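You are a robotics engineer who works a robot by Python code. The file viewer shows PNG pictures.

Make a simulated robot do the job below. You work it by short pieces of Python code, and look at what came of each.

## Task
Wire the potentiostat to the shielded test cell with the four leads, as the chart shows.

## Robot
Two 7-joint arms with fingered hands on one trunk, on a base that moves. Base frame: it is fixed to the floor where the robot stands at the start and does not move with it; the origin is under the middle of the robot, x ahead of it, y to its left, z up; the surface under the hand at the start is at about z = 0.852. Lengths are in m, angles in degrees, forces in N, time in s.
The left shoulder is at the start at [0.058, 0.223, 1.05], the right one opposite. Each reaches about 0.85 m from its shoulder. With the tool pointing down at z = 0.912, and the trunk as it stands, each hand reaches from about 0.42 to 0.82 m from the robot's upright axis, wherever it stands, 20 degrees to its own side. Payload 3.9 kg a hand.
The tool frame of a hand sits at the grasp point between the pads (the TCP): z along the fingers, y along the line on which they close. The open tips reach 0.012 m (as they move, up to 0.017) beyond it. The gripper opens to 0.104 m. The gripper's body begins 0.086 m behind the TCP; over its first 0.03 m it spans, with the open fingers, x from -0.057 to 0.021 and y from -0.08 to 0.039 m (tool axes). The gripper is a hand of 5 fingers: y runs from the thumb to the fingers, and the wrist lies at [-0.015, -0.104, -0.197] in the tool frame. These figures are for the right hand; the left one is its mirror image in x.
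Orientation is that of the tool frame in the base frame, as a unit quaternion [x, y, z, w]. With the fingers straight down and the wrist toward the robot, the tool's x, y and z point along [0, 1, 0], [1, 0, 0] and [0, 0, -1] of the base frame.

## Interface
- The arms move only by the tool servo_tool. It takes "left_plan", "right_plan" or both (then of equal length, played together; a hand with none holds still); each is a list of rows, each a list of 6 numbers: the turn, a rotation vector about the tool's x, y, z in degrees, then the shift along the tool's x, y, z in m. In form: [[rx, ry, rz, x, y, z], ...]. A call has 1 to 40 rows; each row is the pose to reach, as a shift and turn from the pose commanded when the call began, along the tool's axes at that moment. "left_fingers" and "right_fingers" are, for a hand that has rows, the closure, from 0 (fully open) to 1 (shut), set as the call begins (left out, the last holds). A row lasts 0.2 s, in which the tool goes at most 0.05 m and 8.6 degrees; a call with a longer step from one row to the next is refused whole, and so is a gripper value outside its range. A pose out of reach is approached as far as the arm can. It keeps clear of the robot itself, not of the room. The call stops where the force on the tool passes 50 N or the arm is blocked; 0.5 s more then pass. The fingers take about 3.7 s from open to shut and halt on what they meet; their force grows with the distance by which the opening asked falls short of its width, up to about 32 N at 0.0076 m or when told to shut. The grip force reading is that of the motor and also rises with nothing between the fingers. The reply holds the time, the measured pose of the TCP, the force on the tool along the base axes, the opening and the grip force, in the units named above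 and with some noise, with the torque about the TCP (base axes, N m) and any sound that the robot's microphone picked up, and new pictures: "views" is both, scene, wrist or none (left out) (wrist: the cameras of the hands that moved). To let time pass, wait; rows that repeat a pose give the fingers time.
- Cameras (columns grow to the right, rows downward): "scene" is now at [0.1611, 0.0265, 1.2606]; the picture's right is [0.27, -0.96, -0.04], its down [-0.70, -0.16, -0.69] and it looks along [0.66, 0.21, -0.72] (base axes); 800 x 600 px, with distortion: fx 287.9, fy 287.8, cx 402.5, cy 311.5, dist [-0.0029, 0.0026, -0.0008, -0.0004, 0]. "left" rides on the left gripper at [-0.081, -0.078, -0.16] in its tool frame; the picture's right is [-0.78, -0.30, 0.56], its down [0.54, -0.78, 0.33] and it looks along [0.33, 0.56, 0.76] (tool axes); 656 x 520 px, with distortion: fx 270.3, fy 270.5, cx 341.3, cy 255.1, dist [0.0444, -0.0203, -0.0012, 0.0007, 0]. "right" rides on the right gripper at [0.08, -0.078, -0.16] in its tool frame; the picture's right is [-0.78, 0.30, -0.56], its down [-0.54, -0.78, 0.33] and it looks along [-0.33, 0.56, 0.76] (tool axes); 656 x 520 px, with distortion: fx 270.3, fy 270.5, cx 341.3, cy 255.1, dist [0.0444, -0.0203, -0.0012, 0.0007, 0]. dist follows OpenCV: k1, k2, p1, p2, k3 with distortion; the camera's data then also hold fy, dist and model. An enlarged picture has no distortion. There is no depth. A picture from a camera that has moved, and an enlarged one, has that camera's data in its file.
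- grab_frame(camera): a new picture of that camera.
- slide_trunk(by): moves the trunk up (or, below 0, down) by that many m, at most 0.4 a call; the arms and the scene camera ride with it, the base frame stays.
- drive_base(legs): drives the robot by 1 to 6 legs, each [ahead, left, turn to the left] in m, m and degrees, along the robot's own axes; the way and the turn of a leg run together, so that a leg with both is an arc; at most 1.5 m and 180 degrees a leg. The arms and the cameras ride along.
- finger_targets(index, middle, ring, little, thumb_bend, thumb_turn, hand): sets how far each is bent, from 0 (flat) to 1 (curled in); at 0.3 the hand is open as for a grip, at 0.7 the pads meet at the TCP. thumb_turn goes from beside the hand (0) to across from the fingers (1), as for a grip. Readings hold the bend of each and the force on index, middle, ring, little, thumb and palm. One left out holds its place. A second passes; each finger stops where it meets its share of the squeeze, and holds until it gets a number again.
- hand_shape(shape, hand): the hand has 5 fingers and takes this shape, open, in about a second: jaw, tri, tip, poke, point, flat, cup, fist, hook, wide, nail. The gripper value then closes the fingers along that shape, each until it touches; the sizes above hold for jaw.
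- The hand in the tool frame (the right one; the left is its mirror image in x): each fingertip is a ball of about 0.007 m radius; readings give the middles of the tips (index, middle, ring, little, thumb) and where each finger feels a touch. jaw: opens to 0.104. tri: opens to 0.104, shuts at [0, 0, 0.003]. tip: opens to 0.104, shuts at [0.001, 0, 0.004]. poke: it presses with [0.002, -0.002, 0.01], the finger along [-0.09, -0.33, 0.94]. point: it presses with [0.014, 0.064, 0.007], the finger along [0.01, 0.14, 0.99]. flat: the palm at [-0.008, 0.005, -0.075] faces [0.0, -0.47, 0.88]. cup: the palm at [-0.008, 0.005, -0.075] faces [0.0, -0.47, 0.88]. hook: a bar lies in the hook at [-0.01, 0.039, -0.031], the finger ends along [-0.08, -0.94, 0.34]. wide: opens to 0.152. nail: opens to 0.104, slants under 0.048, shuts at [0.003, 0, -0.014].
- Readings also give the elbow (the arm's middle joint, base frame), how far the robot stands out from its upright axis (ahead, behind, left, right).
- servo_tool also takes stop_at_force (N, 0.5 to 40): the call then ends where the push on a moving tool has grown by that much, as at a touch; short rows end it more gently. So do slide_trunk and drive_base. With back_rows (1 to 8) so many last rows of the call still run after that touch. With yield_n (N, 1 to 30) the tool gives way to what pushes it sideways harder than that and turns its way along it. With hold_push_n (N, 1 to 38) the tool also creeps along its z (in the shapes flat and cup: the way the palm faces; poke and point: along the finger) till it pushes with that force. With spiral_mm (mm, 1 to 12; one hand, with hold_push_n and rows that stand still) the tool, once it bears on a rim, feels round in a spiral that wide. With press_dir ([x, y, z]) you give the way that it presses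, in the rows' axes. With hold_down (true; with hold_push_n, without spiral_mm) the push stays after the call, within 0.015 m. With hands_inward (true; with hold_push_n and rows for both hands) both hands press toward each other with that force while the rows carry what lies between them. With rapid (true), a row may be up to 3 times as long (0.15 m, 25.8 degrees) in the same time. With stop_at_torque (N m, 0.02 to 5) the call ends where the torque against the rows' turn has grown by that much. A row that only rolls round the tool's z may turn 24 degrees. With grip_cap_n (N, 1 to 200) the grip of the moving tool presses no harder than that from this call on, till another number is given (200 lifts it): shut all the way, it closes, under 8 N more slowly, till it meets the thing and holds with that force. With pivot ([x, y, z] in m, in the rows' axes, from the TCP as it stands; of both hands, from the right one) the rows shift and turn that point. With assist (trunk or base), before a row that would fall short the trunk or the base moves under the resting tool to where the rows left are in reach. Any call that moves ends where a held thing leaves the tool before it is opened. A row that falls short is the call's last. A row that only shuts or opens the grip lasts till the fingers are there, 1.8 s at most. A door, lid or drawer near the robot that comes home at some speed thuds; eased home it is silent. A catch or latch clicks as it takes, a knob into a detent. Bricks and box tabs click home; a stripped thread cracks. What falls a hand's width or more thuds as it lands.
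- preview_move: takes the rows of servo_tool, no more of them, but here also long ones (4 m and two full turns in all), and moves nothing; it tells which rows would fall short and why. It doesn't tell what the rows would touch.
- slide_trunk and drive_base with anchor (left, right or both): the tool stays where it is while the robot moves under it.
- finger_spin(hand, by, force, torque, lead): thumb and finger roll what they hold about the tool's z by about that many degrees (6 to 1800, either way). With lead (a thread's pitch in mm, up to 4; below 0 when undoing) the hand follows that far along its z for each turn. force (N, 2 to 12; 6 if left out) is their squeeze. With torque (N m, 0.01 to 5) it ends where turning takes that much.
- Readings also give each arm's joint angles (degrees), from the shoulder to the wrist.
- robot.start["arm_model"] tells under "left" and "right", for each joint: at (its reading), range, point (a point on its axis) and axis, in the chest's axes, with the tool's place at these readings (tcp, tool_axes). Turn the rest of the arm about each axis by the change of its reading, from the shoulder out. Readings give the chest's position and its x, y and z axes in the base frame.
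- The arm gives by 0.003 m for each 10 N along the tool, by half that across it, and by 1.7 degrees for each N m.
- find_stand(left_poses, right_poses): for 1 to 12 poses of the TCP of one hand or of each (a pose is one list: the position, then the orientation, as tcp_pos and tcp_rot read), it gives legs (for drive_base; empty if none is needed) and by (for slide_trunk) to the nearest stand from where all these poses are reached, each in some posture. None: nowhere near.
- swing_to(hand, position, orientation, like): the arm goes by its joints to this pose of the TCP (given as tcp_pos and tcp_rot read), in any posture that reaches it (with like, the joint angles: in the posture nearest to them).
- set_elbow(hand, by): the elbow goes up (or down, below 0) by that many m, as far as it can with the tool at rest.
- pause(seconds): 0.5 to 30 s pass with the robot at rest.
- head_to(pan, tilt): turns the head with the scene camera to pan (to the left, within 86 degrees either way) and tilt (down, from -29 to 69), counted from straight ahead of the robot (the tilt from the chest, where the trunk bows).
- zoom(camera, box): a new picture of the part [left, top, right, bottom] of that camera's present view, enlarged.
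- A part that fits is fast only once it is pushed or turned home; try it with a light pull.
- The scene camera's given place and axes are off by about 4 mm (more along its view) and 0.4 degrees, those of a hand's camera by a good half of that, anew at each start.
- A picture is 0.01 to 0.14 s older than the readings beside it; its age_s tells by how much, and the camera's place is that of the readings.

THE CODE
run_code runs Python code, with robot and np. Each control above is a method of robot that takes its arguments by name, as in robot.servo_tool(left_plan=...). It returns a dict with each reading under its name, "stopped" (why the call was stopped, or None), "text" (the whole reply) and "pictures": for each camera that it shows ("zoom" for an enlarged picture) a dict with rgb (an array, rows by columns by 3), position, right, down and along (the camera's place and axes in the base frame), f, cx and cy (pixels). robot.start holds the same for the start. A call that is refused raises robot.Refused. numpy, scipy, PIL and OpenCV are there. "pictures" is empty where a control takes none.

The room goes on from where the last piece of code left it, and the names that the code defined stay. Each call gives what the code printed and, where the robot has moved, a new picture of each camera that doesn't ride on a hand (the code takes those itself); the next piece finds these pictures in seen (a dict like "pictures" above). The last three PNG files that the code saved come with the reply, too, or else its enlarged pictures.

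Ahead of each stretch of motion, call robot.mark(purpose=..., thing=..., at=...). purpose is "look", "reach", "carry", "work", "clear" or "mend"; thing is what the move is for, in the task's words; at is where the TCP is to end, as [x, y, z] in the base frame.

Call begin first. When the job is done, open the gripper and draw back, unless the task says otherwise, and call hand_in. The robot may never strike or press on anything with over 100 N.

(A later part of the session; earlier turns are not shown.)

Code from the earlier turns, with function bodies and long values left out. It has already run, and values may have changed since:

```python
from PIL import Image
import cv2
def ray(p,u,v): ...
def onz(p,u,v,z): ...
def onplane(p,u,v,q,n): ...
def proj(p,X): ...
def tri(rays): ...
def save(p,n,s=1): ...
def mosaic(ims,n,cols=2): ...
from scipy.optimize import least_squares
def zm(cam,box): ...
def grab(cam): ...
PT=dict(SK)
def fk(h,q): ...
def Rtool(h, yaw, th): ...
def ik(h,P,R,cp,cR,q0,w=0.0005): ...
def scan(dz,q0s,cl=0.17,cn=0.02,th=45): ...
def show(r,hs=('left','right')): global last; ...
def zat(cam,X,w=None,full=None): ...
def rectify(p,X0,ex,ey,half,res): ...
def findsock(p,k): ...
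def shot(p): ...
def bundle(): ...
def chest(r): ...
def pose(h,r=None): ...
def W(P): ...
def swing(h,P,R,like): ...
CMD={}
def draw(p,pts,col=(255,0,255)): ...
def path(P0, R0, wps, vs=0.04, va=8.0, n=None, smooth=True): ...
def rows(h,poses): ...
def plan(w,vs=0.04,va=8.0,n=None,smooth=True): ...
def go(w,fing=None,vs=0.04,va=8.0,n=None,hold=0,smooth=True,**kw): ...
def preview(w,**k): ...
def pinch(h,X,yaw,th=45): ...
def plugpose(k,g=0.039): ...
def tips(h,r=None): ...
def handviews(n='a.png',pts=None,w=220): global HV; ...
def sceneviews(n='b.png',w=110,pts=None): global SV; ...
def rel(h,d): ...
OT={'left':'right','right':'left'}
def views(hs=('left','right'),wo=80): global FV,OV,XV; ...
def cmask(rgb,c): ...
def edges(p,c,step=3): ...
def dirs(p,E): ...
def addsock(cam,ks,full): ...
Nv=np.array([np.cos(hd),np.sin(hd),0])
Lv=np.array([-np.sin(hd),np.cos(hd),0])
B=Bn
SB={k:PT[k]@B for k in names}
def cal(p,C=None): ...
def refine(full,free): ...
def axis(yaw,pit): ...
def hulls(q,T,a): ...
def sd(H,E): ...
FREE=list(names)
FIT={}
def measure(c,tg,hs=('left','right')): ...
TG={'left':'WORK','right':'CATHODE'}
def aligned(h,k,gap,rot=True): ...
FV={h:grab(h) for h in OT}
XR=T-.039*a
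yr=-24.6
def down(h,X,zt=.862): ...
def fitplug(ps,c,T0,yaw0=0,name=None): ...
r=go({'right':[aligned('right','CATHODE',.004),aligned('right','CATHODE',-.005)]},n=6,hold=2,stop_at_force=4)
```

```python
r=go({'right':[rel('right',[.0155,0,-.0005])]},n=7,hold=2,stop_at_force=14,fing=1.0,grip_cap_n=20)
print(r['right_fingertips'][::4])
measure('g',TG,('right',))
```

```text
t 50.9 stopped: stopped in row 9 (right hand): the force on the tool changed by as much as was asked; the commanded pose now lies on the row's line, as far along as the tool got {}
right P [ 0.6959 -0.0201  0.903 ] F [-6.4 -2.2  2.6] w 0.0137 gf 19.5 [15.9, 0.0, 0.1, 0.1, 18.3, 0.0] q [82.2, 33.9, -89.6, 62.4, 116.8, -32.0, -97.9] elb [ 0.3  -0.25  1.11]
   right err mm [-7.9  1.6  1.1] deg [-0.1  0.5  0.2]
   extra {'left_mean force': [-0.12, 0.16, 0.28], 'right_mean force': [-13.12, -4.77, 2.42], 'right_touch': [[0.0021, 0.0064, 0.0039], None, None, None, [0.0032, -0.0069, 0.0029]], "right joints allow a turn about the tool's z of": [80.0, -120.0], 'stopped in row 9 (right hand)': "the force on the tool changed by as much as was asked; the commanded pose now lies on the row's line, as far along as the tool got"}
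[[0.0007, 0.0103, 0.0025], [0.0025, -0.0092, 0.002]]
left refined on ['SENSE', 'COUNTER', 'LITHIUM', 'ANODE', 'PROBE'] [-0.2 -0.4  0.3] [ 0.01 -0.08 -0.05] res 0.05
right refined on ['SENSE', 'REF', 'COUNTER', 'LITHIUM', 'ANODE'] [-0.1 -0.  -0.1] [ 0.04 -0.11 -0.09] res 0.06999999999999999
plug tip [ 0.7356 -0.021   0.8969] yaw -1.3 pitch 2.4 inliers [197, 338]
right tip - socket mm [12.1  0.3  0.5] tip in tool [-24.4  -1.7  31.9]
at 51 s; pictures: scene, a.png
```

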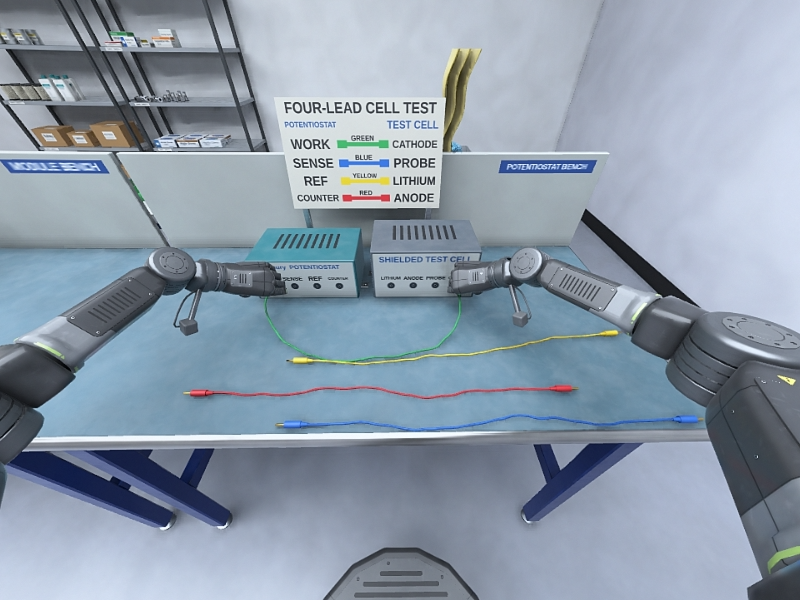

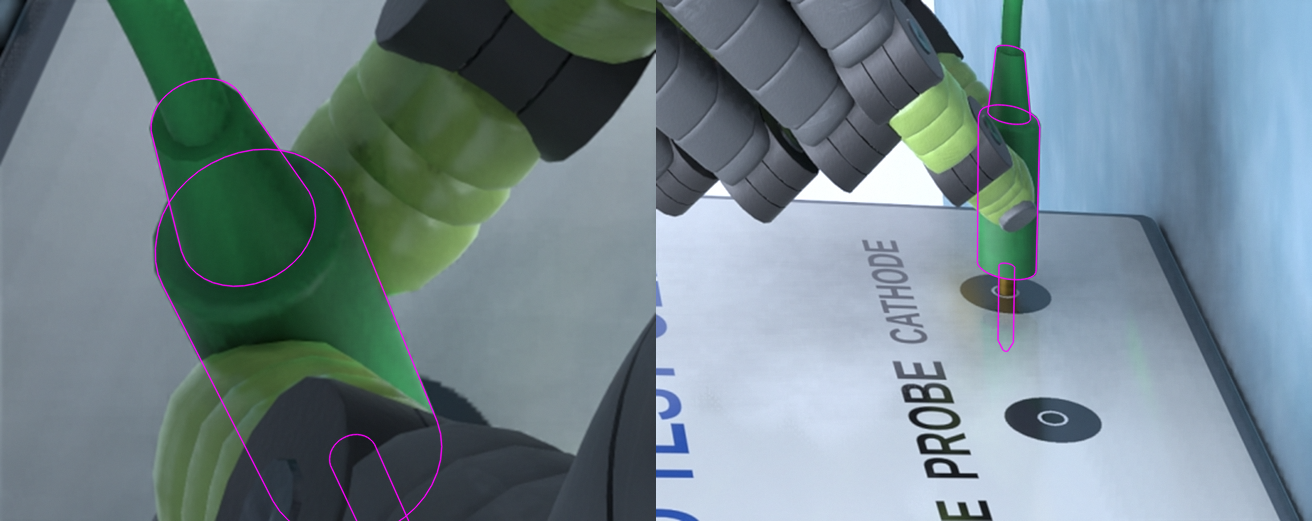

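```python
r=go({'right':[rel('right',[.001,-.0012,.0008]),rel('right',[.007,-.0015,.0008])]},n=5,hold=2,stop_at_force=15,fing=1.0,grip_cap_n=24)
print(r['right_fingertips'][::4])
measure('g',TG,('right',))
```

```text
t 52.5 stopped: None {}
right P [ 0.6981 -0.0205  0.9011] F [-15.2  -1.9   3.1] w 0.0132 gf 24.1 [20.0, 0.1, 0.0, 0.0, 22.6, 0.1] q [81.8, 32.9, -88.4, 60.3, 117.4, -33.4, -99.3] elb [ 0.3  -0.25  1.1 ]
   right err mm [-4.7  1.1 -2.7] deg [0.1 0.8 0.5]
   extra {'left_mean force': [-0.04, 0.09, -0.19], 'right_mean force': [-14.58, -5.2, 2.94], 'right_touch': [[0.002, 0.0065, 0.0041], None, None, None, [0.0032, -0.0059, 0.003]], "right joints allow a turn about the tool's z of": [80.0, -110.0]}
[[0.0007, 0.0103, 0.0025], [0.0025, -0.0092, 0.002]]
left refined on ['SENSE', 'COUNTER', 'LITHIUM', 'ANODE', 'PROBE'] [ 0.2 -0.2  0.3] [-0.04  0.01 -0.17] res 0.04000000000000001
right refined on ['SENSE', 'REF', 'COUNTER', 'LITHIUM', 'ANODE'] [ 0.3 -0.5  0. ] [-0.02  0.01 -0.03] res 0.08000000000000002
plug tip [ 0.7374 -0.0211  0.897 ] yaw -0.7 pitch 1.8 inliers [180, 360]
right tip - socket mm [13.9  0.2  0.6] tip in tool [-25.7  -1.5  30. ]
at 53 s; pictures: scene, a.png
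```

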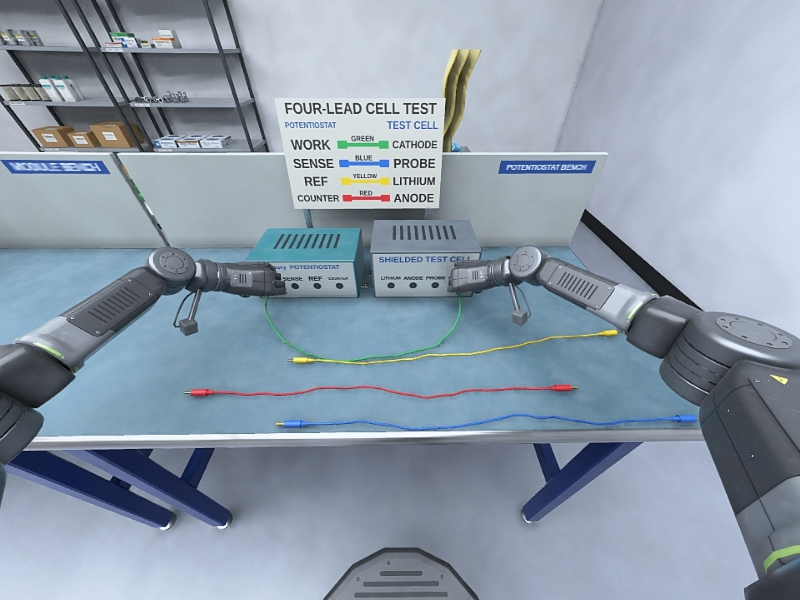

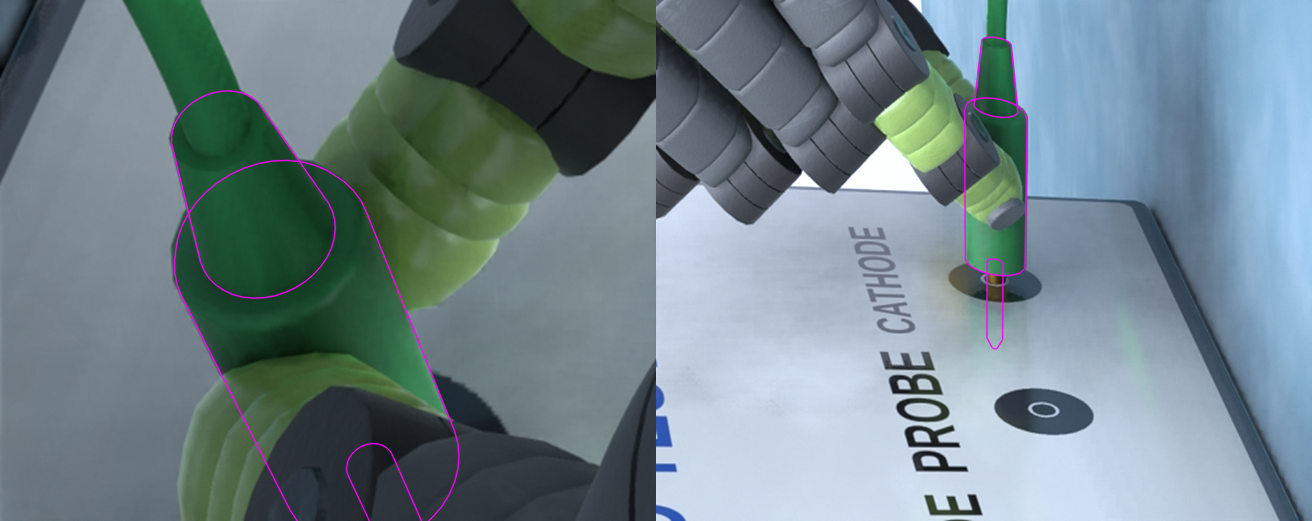

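```python
r=go({'right':[rel('right',[0,-.0015,.0009]),rel('right',[.0022,-.0018,.001])]},n=4,hold=2,stop_at_force=8)
print(r['right_fingertips'][::4])
measure('g',TG,('right',))
```

```text
t 53.9 stopped: None {'heard': 'snap'}
right P [ 0.7027 -0.0216  0.9018] F [-12.4  -0.2   1.1] w 0.0131 gf 23.1 [20.6, 0.0, 0.0, 0.0, 20.7, 0.0] q [81.6, 32.3, -87.7, 58.8, 117.8, -34.3, -100.3] elb [ 0.3  -0.24  1.1 ]
   right err mm [-2.4  1.8 -3. ] deg [0.  1.  0.4]
   extra {'left_mean force': [0.17, 0.02, -0.57], 'right_mean force': [-12.31, -3.0, 1.96], 'right_touch': [[0.0021, 0.0068, 0.0024], None, None, None, [0.0029, -0.0054, 0.0027]], "right joints allow a turn about the tool's z of": [80.0, -110.0], 'heard': 'snap'}
[[0.0007, 0.0103, 0.0025], [0.0025, -0.0092, 0.002]]
left refined on ['SENSE', 'COUNTER', 'LITHIUM', 'ANODE', 'PROBE'] [ 0.2 -0.2  0.3] [-0.04  0.01 -0.16] res 0.05
right refined on ['SENSE', 'REF', 'COUNTER', 'LITHIUM', 'ANODE'] [ 0.2 -0.2 -0.1] [ 0.   -0.02 -0.09] res 0.06999999999999999
plug tip [ 0.7416 -0.0207  0.8968] yaw 0.3 pitch 0.7 inliers [184, 299]
right tip - socket mm [18.   0.5  0.4] tip in tool [-24.8  -0.1  30.3]
at 54 s; pictures: scene, a.png
```

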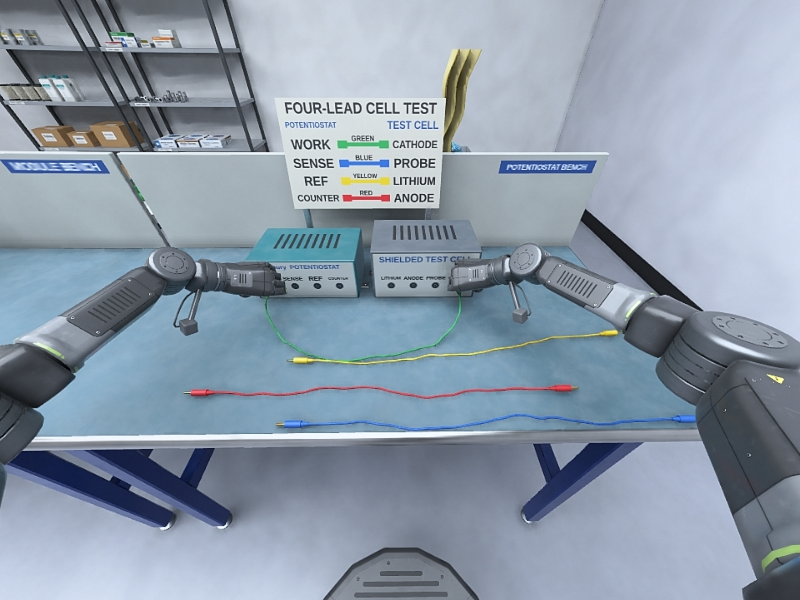

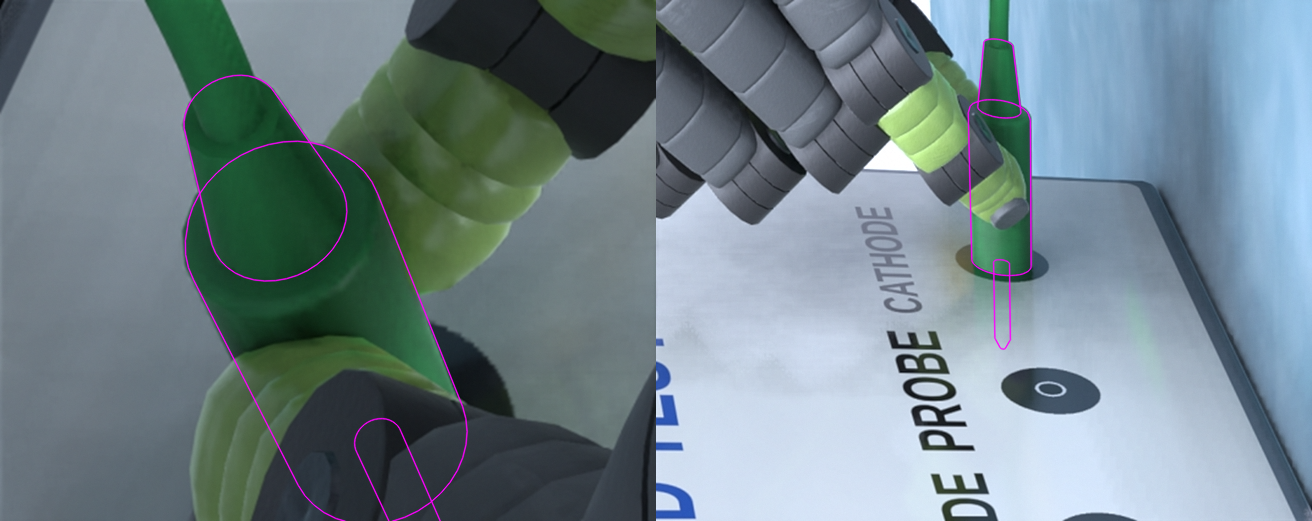

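```python
FREE.remove('CATHODE')
r=go({'right':[rel('right',[-.0064,.003,-.0015])]},n=2,hold=2,fing=1.0,grip_cap_n=15)
print(r['right_fingertips'][::4])
measure('g',TG,('right',))
ps=[zat('left',PT['WORK']-.02*Nv,70,FV['left']),zat('right',PT['WORK']-.02*Nv,45,FV['right'])]
ps2=[zat('scene',PT['WORK']-.02*Nv,70),zat('left',PT['CATHODE']-.02*Nv,45,FV['left'])]
mosaic([cv2.resize(p['rgb'],(656,521)) for p in ps+ps2],'b.png')
```

```text
t 55.2 stopped: None {}
right P [ 0.703  -0.02    0.9058] F [2.1 0.9 6. ] w 0.0092 gf 15.6 [10.2, 0.0, 0.0, 0.1, 12.4, 0.1] q [82.0, 33.2, -88.3, 61.1, 116.5, -32.4, -98.4] elb [ 0.3  -0.25  1.1 ]
   right err mm [4.3 0.3 2.5] deg [ 0.2 -0.   0. ]
   extra {'left_mean force': [0.11, 0.05, -0.01], 'right_mean force': [1.14, 0.9, 4.69], 'right_touch': [[0.0077, 0.0042, 0.0036], None, None, None, [-0.0006, -0.0066, 0.0084]], "right joints allow a turn about the tool's z of": [80.0, -120.0]}
[[0.0074, 0.0077, 0.0029], [-0.004, -0.0051, 0.001]]
left refined on ['SENSE', 'COUNTER', 'LITHIUM', 'ANODE', 'PROBE'] [ 0.2  0.5 -0.4] [ 0.07 -0.04 -0.06] res 0.05
right refined on ['SENSE', 'REF', 'COUNTER', 'LITHIUM', 'ANODE'] [ 0.3  0.7 -0.2] [-0.04  0.08 -0.11] res 0.08000000000000002
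plug tip [ 0.7412 -0.0203  0.8968] yaw 2.4 pitch 2.0 inliers [184, 194]
right tip - socket mm [17.7  1.   0.4] tip in tool [-21.1  -0.9  33.2]
at 55 s; pictures: scene, a.png, b.png
```

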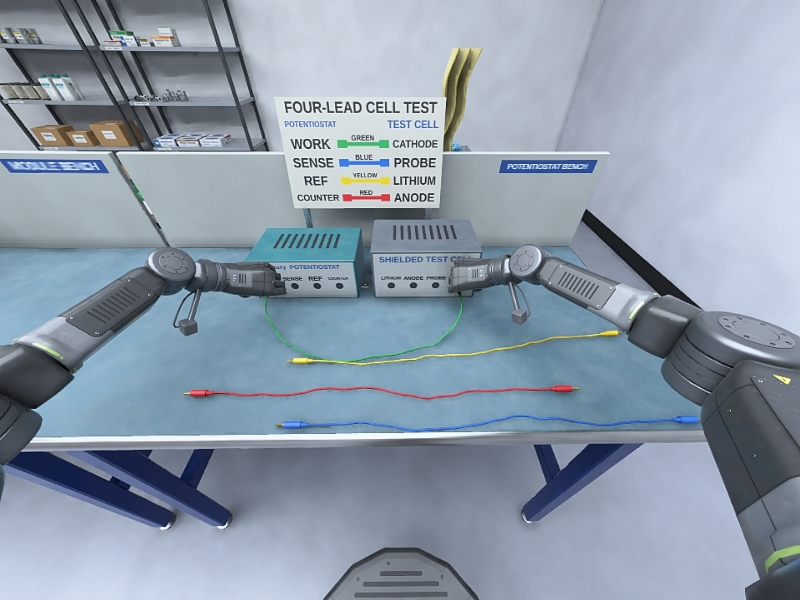

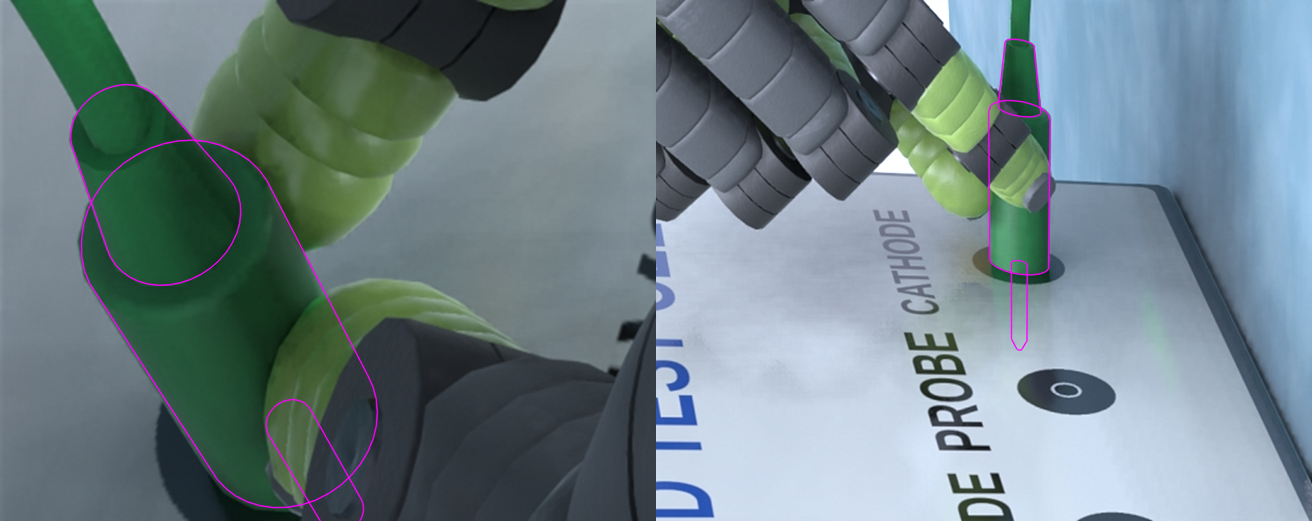

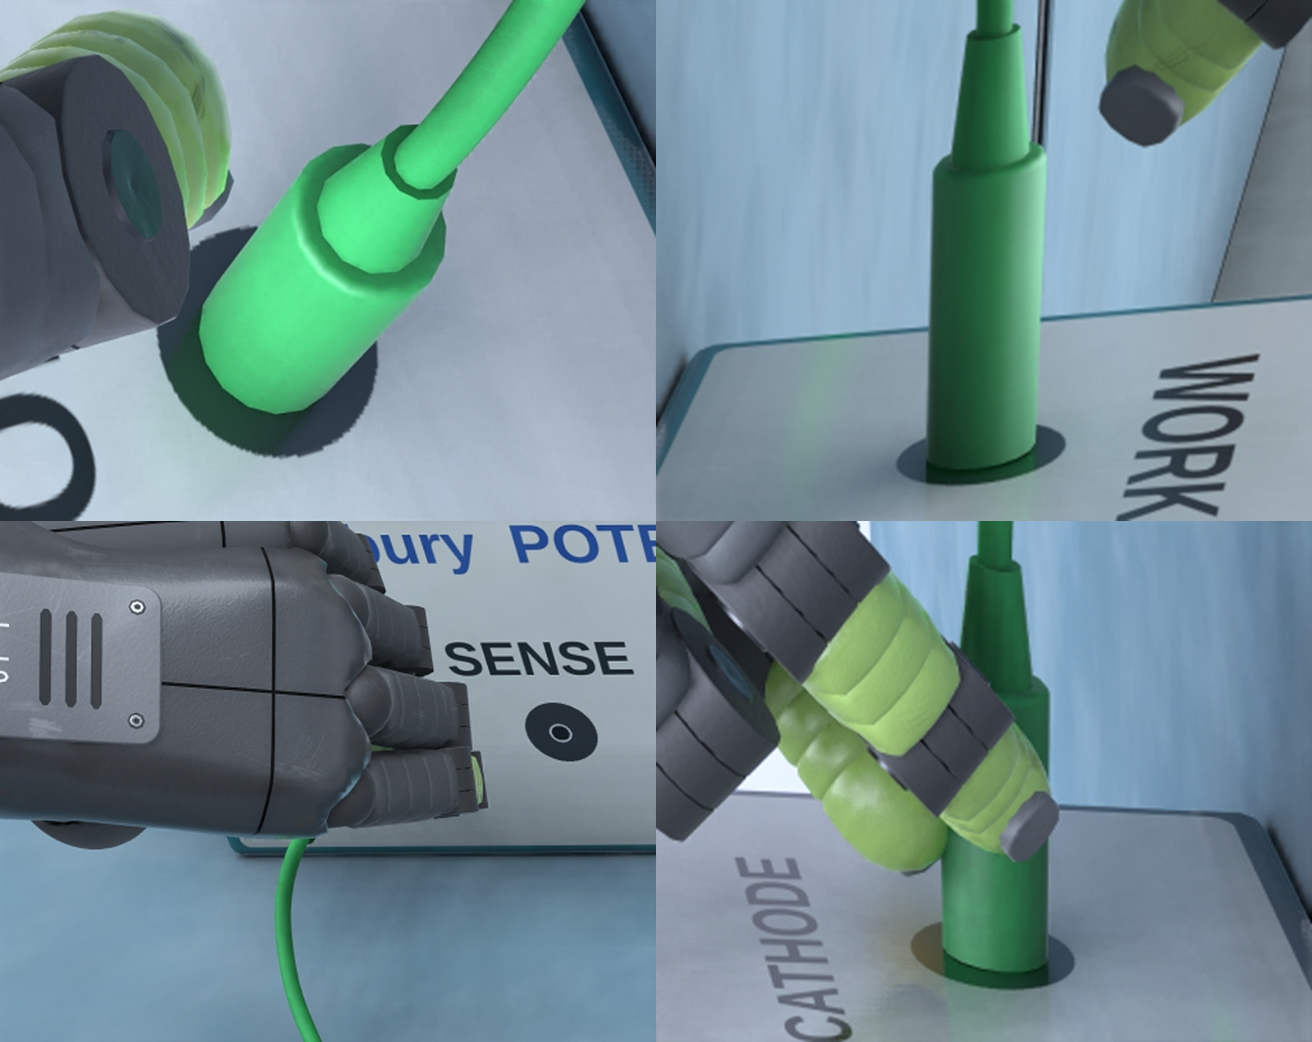

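```python
T,a,im=fitplug(ps,'g',SB['WORK']+[.018,0,0]);print((T-SB['WORK'])*1000)
def topview(n='c.png',box=None,c=(.52,.13),half=(.62,.24),res=.0008):
    p=zm('scene',box) if box else grab('scene')
    im,G=rectify(p,B@np.array([c[0],c[1],.856]),-Lv,-Nv,half,res);im=im.copy()
    for l in np.arange(-.5,.8,.1):
        u=int((c[1]+half[0]-l)/res);cv2.putText(im,'%.1f'%l,(u-12,22),0,.45,(0,0,0),1);cv2.line(im,(u,0),(u,8),(0,0,0))
    for x in np.arange(.3,.8,.1):
        v=int((c[0]+half[1]-x)/res);cv2.putText(im,'%.1f'%x,(10,v+4),0,.45,(0,0,0),1);cv2.line(im,(0,v),(8,v),(0,0,0))
    Image.fromarray(im).save(n)
topview(box=[160,150,740,520])
ZY={'yL':zm('scene',[267,336,333,386]),'yR':zm('scene',[577,308,643,358])}
mosaic([ZY[k]['rgb'] for k in ZY],'a.png');save(zm('scene',[300,310,460,410]),'b.png')
```

```text
plug tip [0.7411 0.4791 0.8973] yaw 0.2 pitch 1.5 inliers [146, 588]
[17.5694  0.4154  0.8951]
at 55 s; pictures: c.png, a.png, b.png
```

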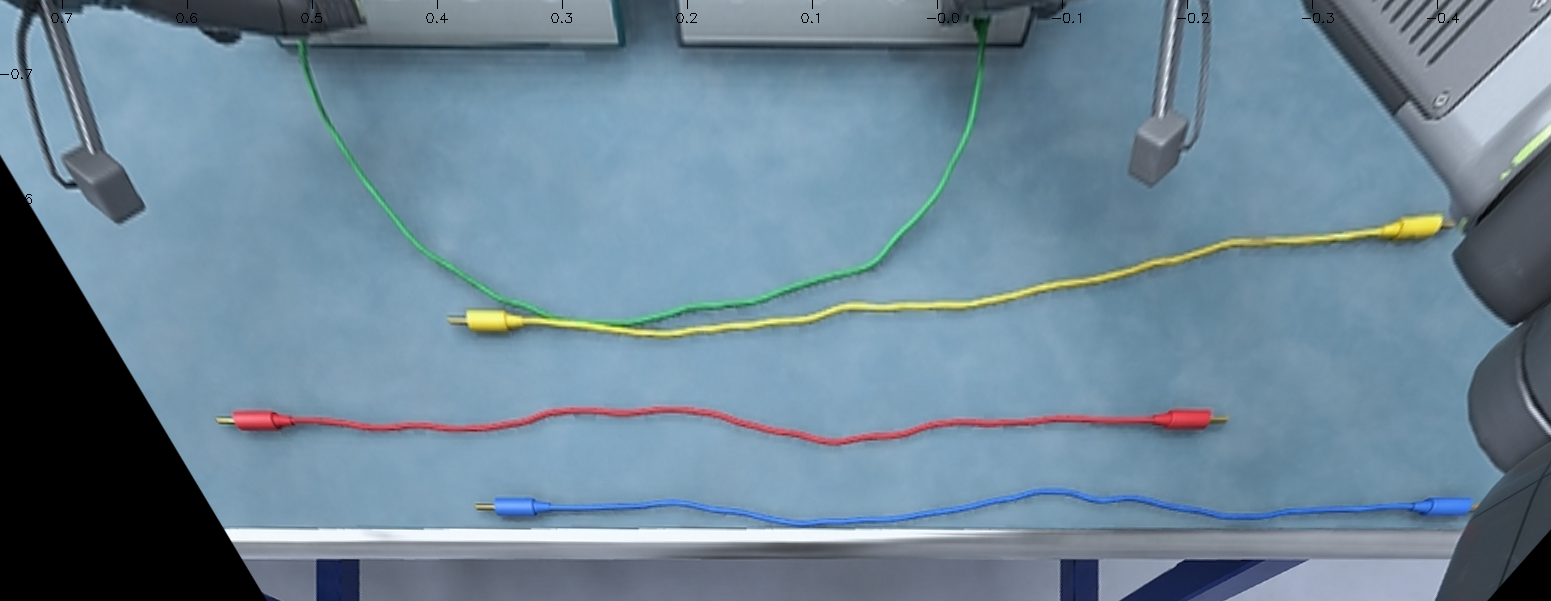

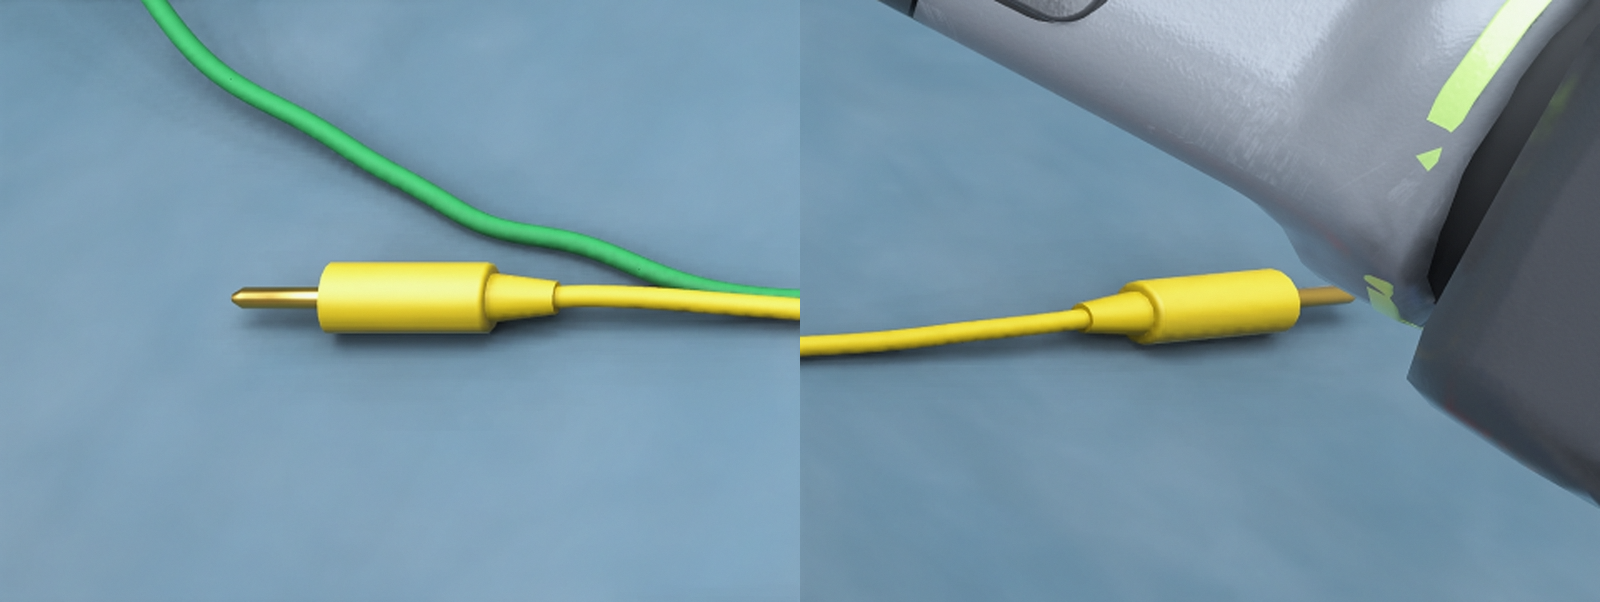

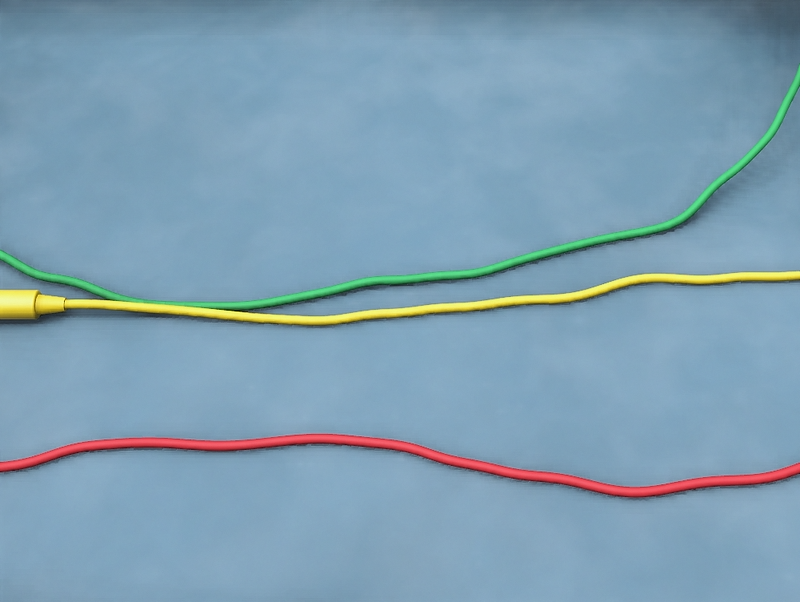

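```python
def lying(p,t,b):
    T=onz(cal(p),*t,.8585)@B;b=onz(cal(p),*b,.8585)@B;a=(T-b)/np.linalg.norm(T-b);print('len',np.linalg.norm(T-b))
    return (T+b)/2-.009*a,np.degrees(np.arctan2(a[1],a[0]))
XL,yl=lying(ZY['yL'],(230,297),(556,297));XR,yr=plugpose('yR');print(XL,yl,XR,yr,onz(cal(ZY['yR']),1084-800,318,.8585)@B,PT['yRb']@B)
for uv in((400,178),(440,202),(485,224)):print(onz(cal(ZY['yL']),*uv,.854)@B-XL)
robot.mark(purpose='clear',thing='green lead',at=W([.68,-.03,.93]))
r=go({'right':[rel('right',[0,0,0])]},n=1,fing=0.75)
w={'left':[pinch('left',[.58,.40,.93],45),pinch('left',XL+[-.006,0,.02],yl)],'right':[rel('right',[-.012,0,.025]),pinch('right',[.62,-.2,.94],-42),pinch('right',XR+[0,0,.02],yr)]}
preview(w,va=7)
```

```text
len 0.06032845987837414
[0.5013 0.3517 0.8585] 89.32600203570026 [ 0.5741 -0.374   0.8583] -84.38399998375691 [ 0.5722 -0.3527  0.8585] [ 0.572  -0.3525  0.8583]
[ 0.0322  0.0167 -0.0045]
[ 0.0262  0.0076 -0.0045]
[ 0.0207 -0.0023 -0.0045]
t 57.0 stopped: None {}
right P [ 0.7032 -0.0205  0.9056] F [-0.5  0.  -0.1] w 0.0281 gf 0.1 [0.0, 0.0, 0.0, 0.0, 0.0, 0.0] q [82.0, 33.2, -88.3, 61.1, 116.3, -32.5, -98.3] elb [ 0.3  -0.25  1.1 ]
   right err mm [ 4.5 -0.1  2.3] deg [0.1 0.1 0. ]
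   extra {'left_mean force': [-0.11, 0.15, -0.04], 'right_mean force': [-0.17, 0.22, 1.19], "right joints allow a turn about the tool's z of": [30.0, -120.0]}
13 rows: every row is in reach
left fingertips at the last pose, as now bent (base frame): [[0.42, 0.463, 0.878], [0.402, 0.427, 0.92], [0.398, 0.432, 0.938], [0.396, 0.437, 0.95], [0.378, 0.452, 0.879]]
right fingertips at the last pose, as now bent (base frame): [[0.668, -0.223, 0.876], [0.635, -0.202, 0.92], [0.635, -0.208, 0.937], [0.635, -0.213, 0.949], [0.629, -0.236, 0.877]]
at 57 s; pictures: scene
```

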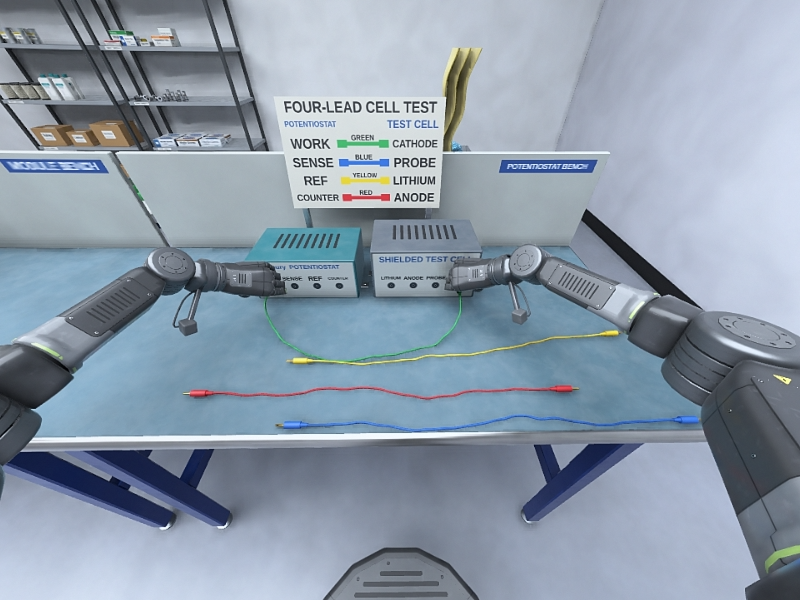

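```python
CMD['right']=(pose('right')[0],CMD['right'][1])
robot.mark(purpose='reach',thing='yellow lead',at=W(XR))
w={'left':[pinch('left',[.58,.40,.93],45),pinch('left',XL+[-.004,0,.017],yl)],'right':[rel('right',[-.012,0,.03]),pinch('right',[.62,-.2,.94],-42),pinch('right',XR+[0,0,.017],yr)]}
r=go(w,n=16,hold=1,fing={'left':.78,'right':.75})
print(tips('left'),XL,tips('right'),XR)
def ends(X,y): a=axis(np.radians(y),0);return [B@(X+.039*a),B@(X-.021*a)]
handviews(w=160,pts=ends(XL,yl)+ends(XR,yr))
```

```text
t 61.7 stopped: None {}
left P [0.4988 0.3487 0.8776] F [0.9 1.3 0.3] w 0.0211 gf 0.1 [0.0, 0.0, 0.0, 0.1, 0.1, 0.1] q [62.1, 29.6, -76.2, 106.2, 8.9, -113.5, 41.7] elb [0.28 0.5  1.01]
right P [ 0.5712 -0.3714  0.8731] F [-0.5  1.  -0.2] w 0.0279 gf 0.1 [0.0, 0.1, 0.0, 0.1, 0.0, 0.0] q [84.8, 61.5, -102.3, 87.8, 26.2, -58.2, 33.6] elb [ 0.19 -0.36  1.13]
   left err mm [ 1.5 -1.  -0.7] deg [ 0.1 -0.4  0. ]
   right err mm [-2.7  0.4 -4.9] deg [0.3 0.5 0.3]
   extra {"left joints allow a turn about the tool's z of": [180.0, -80.0], "right joints allow a turn about the tool's z of": [130.0, -110.0]}
[[0.5165 0.3514 0.8746]
 [0.4806 0.3518 0.875 ]] [0.5013 0.3517 0.8585] [[ 0.5909 -0.3714  0.8704]
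 [ 0.5512 -0.3755  0.8715]] [ 0.5741 -0.374   0.8583]
at 62 s; pictures: scene, a.png
```

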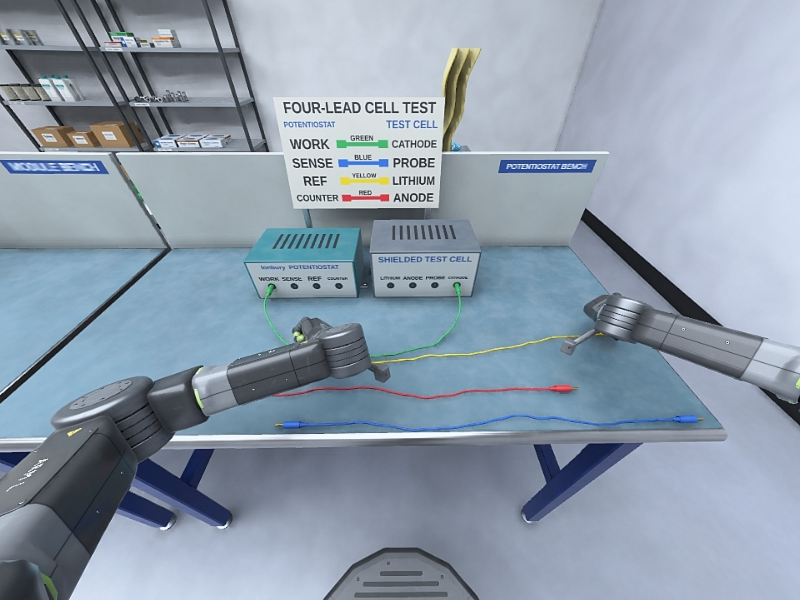

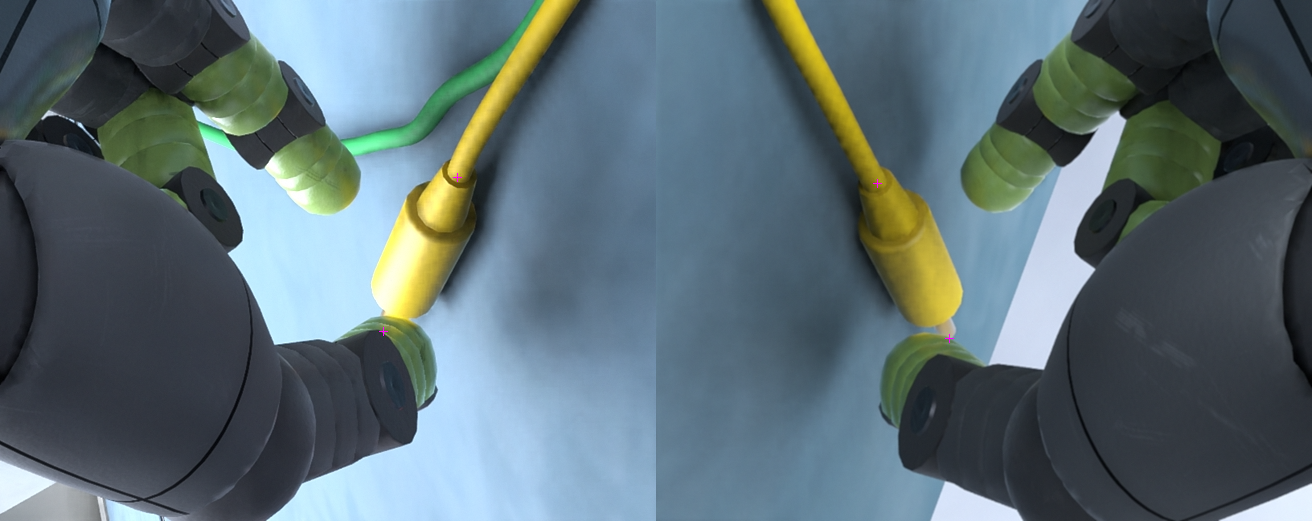

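```python
CMD['right']=(pose('right')[0]+[0,0,.0005],CMD['right'][1])
r=go({'left':[down('left',XL+[-.0028,0,0],.8655),down('left',XL+[-.0005,0,0],.8626)],'right':[down('right',XR,.868),down('right',XR,.8626)]},n=5,hold=2,stop_at_force=7)
print(tips('left'),XL,tips('right'),XR)
handviews(w=120,pts=ends(XL,yl)+ends(XR,yr))
```

```text
t 63.3 stopped: None {}
left P [0.4991 0.3497 0.8624] F [-0.4  0.2  3.2] w 0.022 gf 0.1 [0.0, 0.0, 0.1, 0.1, 1.4, 0.0] q [61.5, 29.6, -77.7, 104.7, 8.5, -111.7, 43.2] elb [0.28 0.51 1.01]
right P [ 0.5759 -0.372   0.8632] F [-0.8 -0.6  0.3] w 0.0279 gf 0.0 [0.1, 0.0, 0.0, 0.0, 0.0, 0.0] q [83.6, 60.6, -102.3, 86.2, 25.4, -57.1, 34.5] elb [ 0.2  -0.36  1.12]
   left err mm [-0.1 -0.8 -0.9] deg [ 0.2 -0.3  0.2]
   right err mm [ 1.9 -0.2  0.1] deg [0.2 0.4 0.4]
   extra {'left_mean force': [-0.14, 0.08, 2.17], 'left_touch': [None, None, None, None, [-0.003, -0.0236, 0.0117]], 'right_mean force': [-0.15, 0.15, 0.42], "left joints allow a turn about the tool's z of": [180.0, -10.0], "right joints allow a turn about the tool's z of": [130.0, -100.0]}
[[0.5167 0.3525 0.8594]
 [0.4789 0.3523 0.8613]] [0.5013 0.3517 0.8585] [[ 0.5956 -0.372   0.8605]
 [ 0.5559 -0.3761  0.8615]] [ 0.5741 -0.374   0.8583]
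at 63 s; pictures: scene, a.png
```

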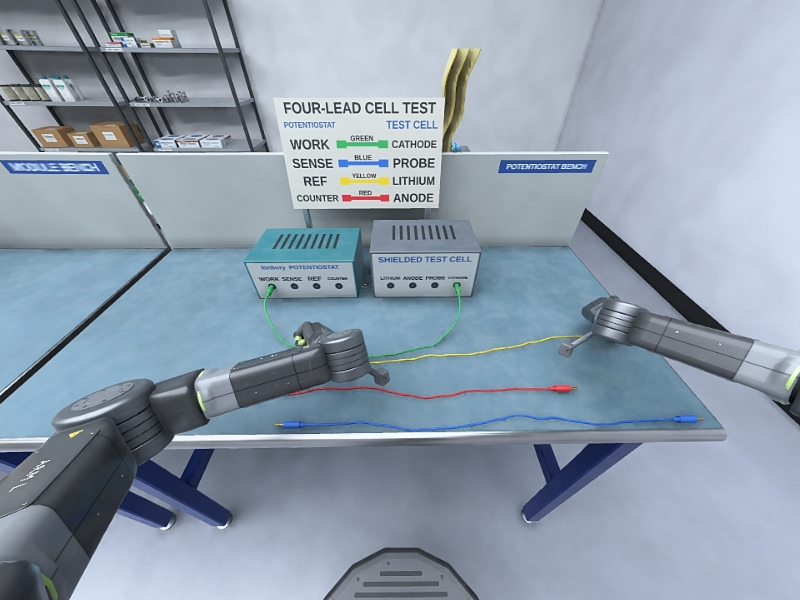

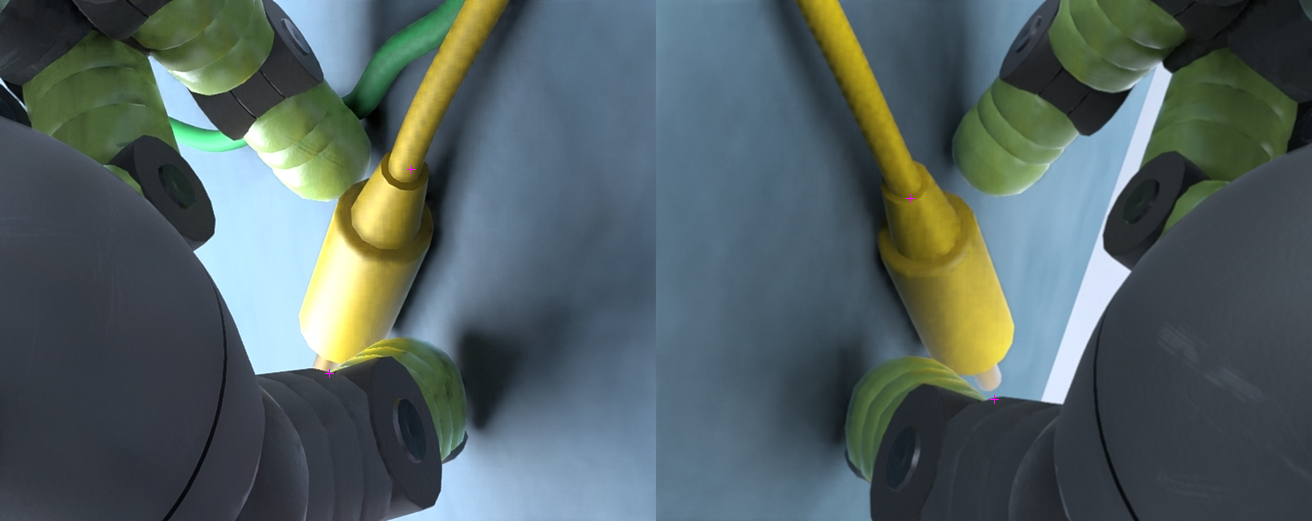

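```python
r=go({'left':[rel('left',[.0015,0,0])],'right':[rel('right',[0,0,-.0005])]},n=1,hold=6,fing=1.0,grip_cap_n=15)
for h in OT:print(r[h+'_fingertips'][::4])
handviews(w=120)
```

```text
t 65.2 stopped: None {}
left P [0.5023 0.3495 0.8634] F [0.  0.1 2.3] w 0.0025 gf 15.3 [16.9, 0.0, 0.1, 0.0, 15.1, 0.0] q [61.7, 29.5, -77.6, 104.3, 8.5, -111.3, 43.0] elb [0.28 0.51 1.01]
right P [ 0.5749 -0.3702  0.8629] F [ 0.1 -0.1  0.7] w 0.0093 gf 7.0 [6.4, 0.1, 0.1, 0.0, 5.9, 0.1] q [83.6, 60.5, -102.3, 86.3, 25.4, -57.3, 34.6] elb [ 0.19 -0.36  1.12]
   left err mm [ 1.6 -1.1  0.1] deg [ 0.2 -0.4  0.1]
   right err mm [1.  1.5 0.3] deg [0.2 0.3 0.2]
   extra {'left_mean force': [0.81, -0.03, 3.35], 'left_touch': [[-0.0009, 0.008, 0.0061], None, None, None, [-0.0003, -0.0044, 0.0044]], 'right_mean force': [0.22, 0.12, 1.36], 'right_touch': [[0.0019, 0.0058, 0.0049], None, None, None, [0.0014, -0.0076, 0.0031]], "left joints allow a turn about the tool's z of": [180.0, -10.0], "right joints allow a turn about the tool's z of": [130.0, -100.0]}
[[0.0008, 0.0122, 0.0041], [0.0016, -0.0102, 0.0026]]
[[0.002, 0.0102, 0.0036], [0.0015, -0.0132, 0.0035]]
at 65 s; pictures: scene, a.png
```

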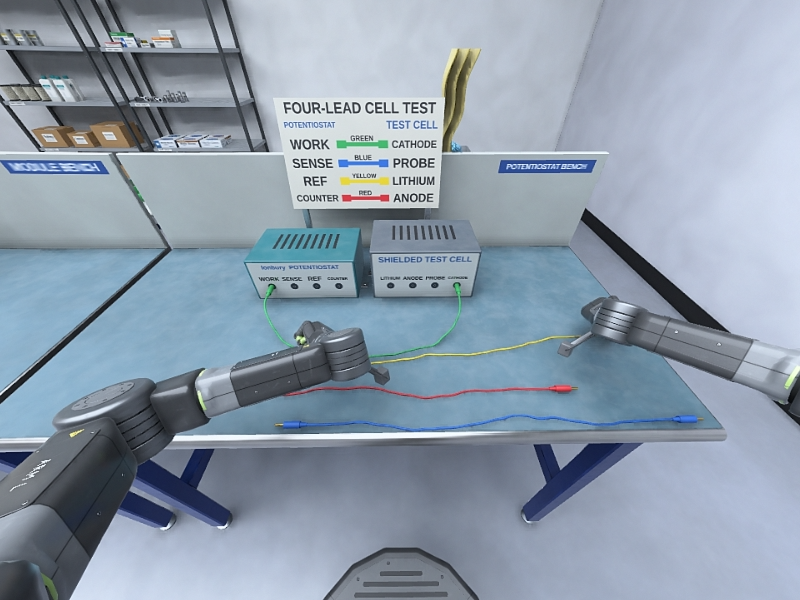

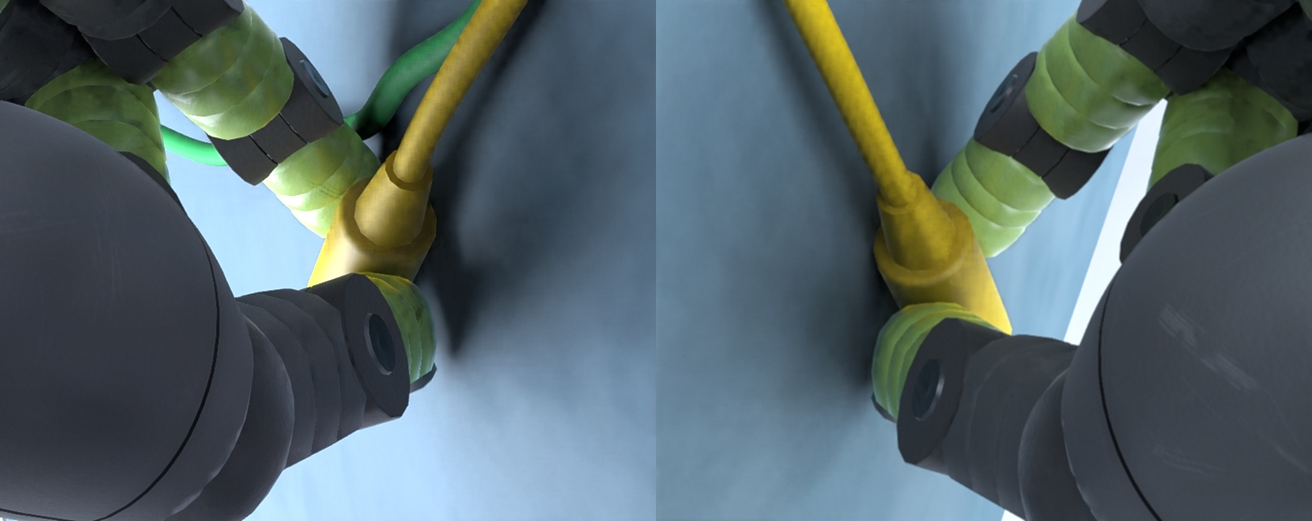

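```python
TG={'left':'REF','right':'LITHIUM'}
robot.mark(purpose='carry',thing='yellow lead',at=W(SB['LITHIUM']-[.05,0,0]))
w={'left':[pinch('left',XL+[0,-.002,.02],yl-3),pinch('left',[.58,.35,.925],35),pinch('left',SB['REF']+[-.048,0,.002],0)],
   'right':[pinch('right',XR+[0,.012,.025],yr+6),pinch('right',[.59,-.2,.94],-45),pinch('right',[.61,.03,.94],-12),pinch('right',SB['LITHIUM']+[-.048,0,.002],0)]}
preview(w,n=22)
r=go(w,n=22,hold=2)
for h in OT:print(r[h+'_fingertips'][::4])
measure('y',TG)
```

```text
22 rows: every row is in reach
left fingertips at the last pose, as now bent (base frame): [[0.578, 0.495, 0.898], [0.539, 0.501, 0.947], [0.543, 0.506, 0.964], [0.547, 0.507, 0.976], [0.572, 0.516, 0.9]]
right fingertips at the last pose, as now bent (base frame): [[0.617, 0.322, 0.898], [0.587, 0.3, 0.945], [0.594, 0.298, 0.963], [0.598, 0.298, 0.975], [0.622, 0.299, 0.899]]
t 71.4 stopped: None {}
left P [0.6728 0.3584 0.9019] F [ 0.  -0.3 -0.3] w 0.0017 gf 6.8 [7.9, 0.0, 0.0, 0.0, 7.6, 0.1] q [75.2, 45.3, -78.9, 72.3, 108.2, -33.9, -95.8] elb [0.26 0.58 1.09]
right P [0.6735 0.1581 0.9003] F [-0.2  0.5 -1.7] w 0.0085 gf 6.5 [5.5, 0.1, 0.0, 0.0, 5.5, 0.0] q [94.5, 14.7, -113.6, 67.0, 92.5, -14.1, -49.3] elb [ 0.34 -0.15  1.16]
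   left err mm [-0.6 -0.3  0.7] deg [-0.  -0.3  0.3]
   right err mm [ 0.3 -0.6 -0.8] deg [-0.2  0.3  0.2]
   extra {'left_mean force': [0.01, 0.04, -0.14], 'left_touch': [[0.0, 0.0067, 0.0055], None, None, None, [-0.0001, -0.0047, 0.0046]], 'right_mean force': [0.02, -0.01, -0.07], 'right_touch': [[0.0009, 0.0047, 0.0057], None, None, None, [0.0017, -0.0067, 0.0048]], "left joints allow a turn about the tool's z of": [180.0, -20.0], "right joints allow a turn about the tool's z of": [0.0, -70.0]}
[[-0.0004, 0.0119, 0.0049], [0.0025, -0.0103, 0.0026]]
[[0.002, 0.0102, 0.0036], [0.0015, -0.0132, 0.0035]]
left refined on ['SENSE', 'LITHIUM'] [ 0.1  0.2 -0. ] [-0.12 -0.01 -0.11] res 0.020000000000000004
right refined on ['COUNTER', 'ANODE'] [-0.3  0.2 -0.4] [-0.07 -0.07  0.03] res 0.04000000000000001
plug tip [0.7148 0.3557 0.8967] yaw -1.0 pitch 1.4 inliers [178, 210]
left tip - socket mm [-8.7 -3.   0.3] tip in tool [25.9  2.9 33.5]
plug tip [0.7143 0.1566 0.8963] yaw 1.4 pitch 1.3 inliers [166, 275]
right tip - socket mm [-9.3 -2.1 -0.1] tip in tool [-26.2  -1.6  31.5]
at 71 s; pictures: scene, a.png
```

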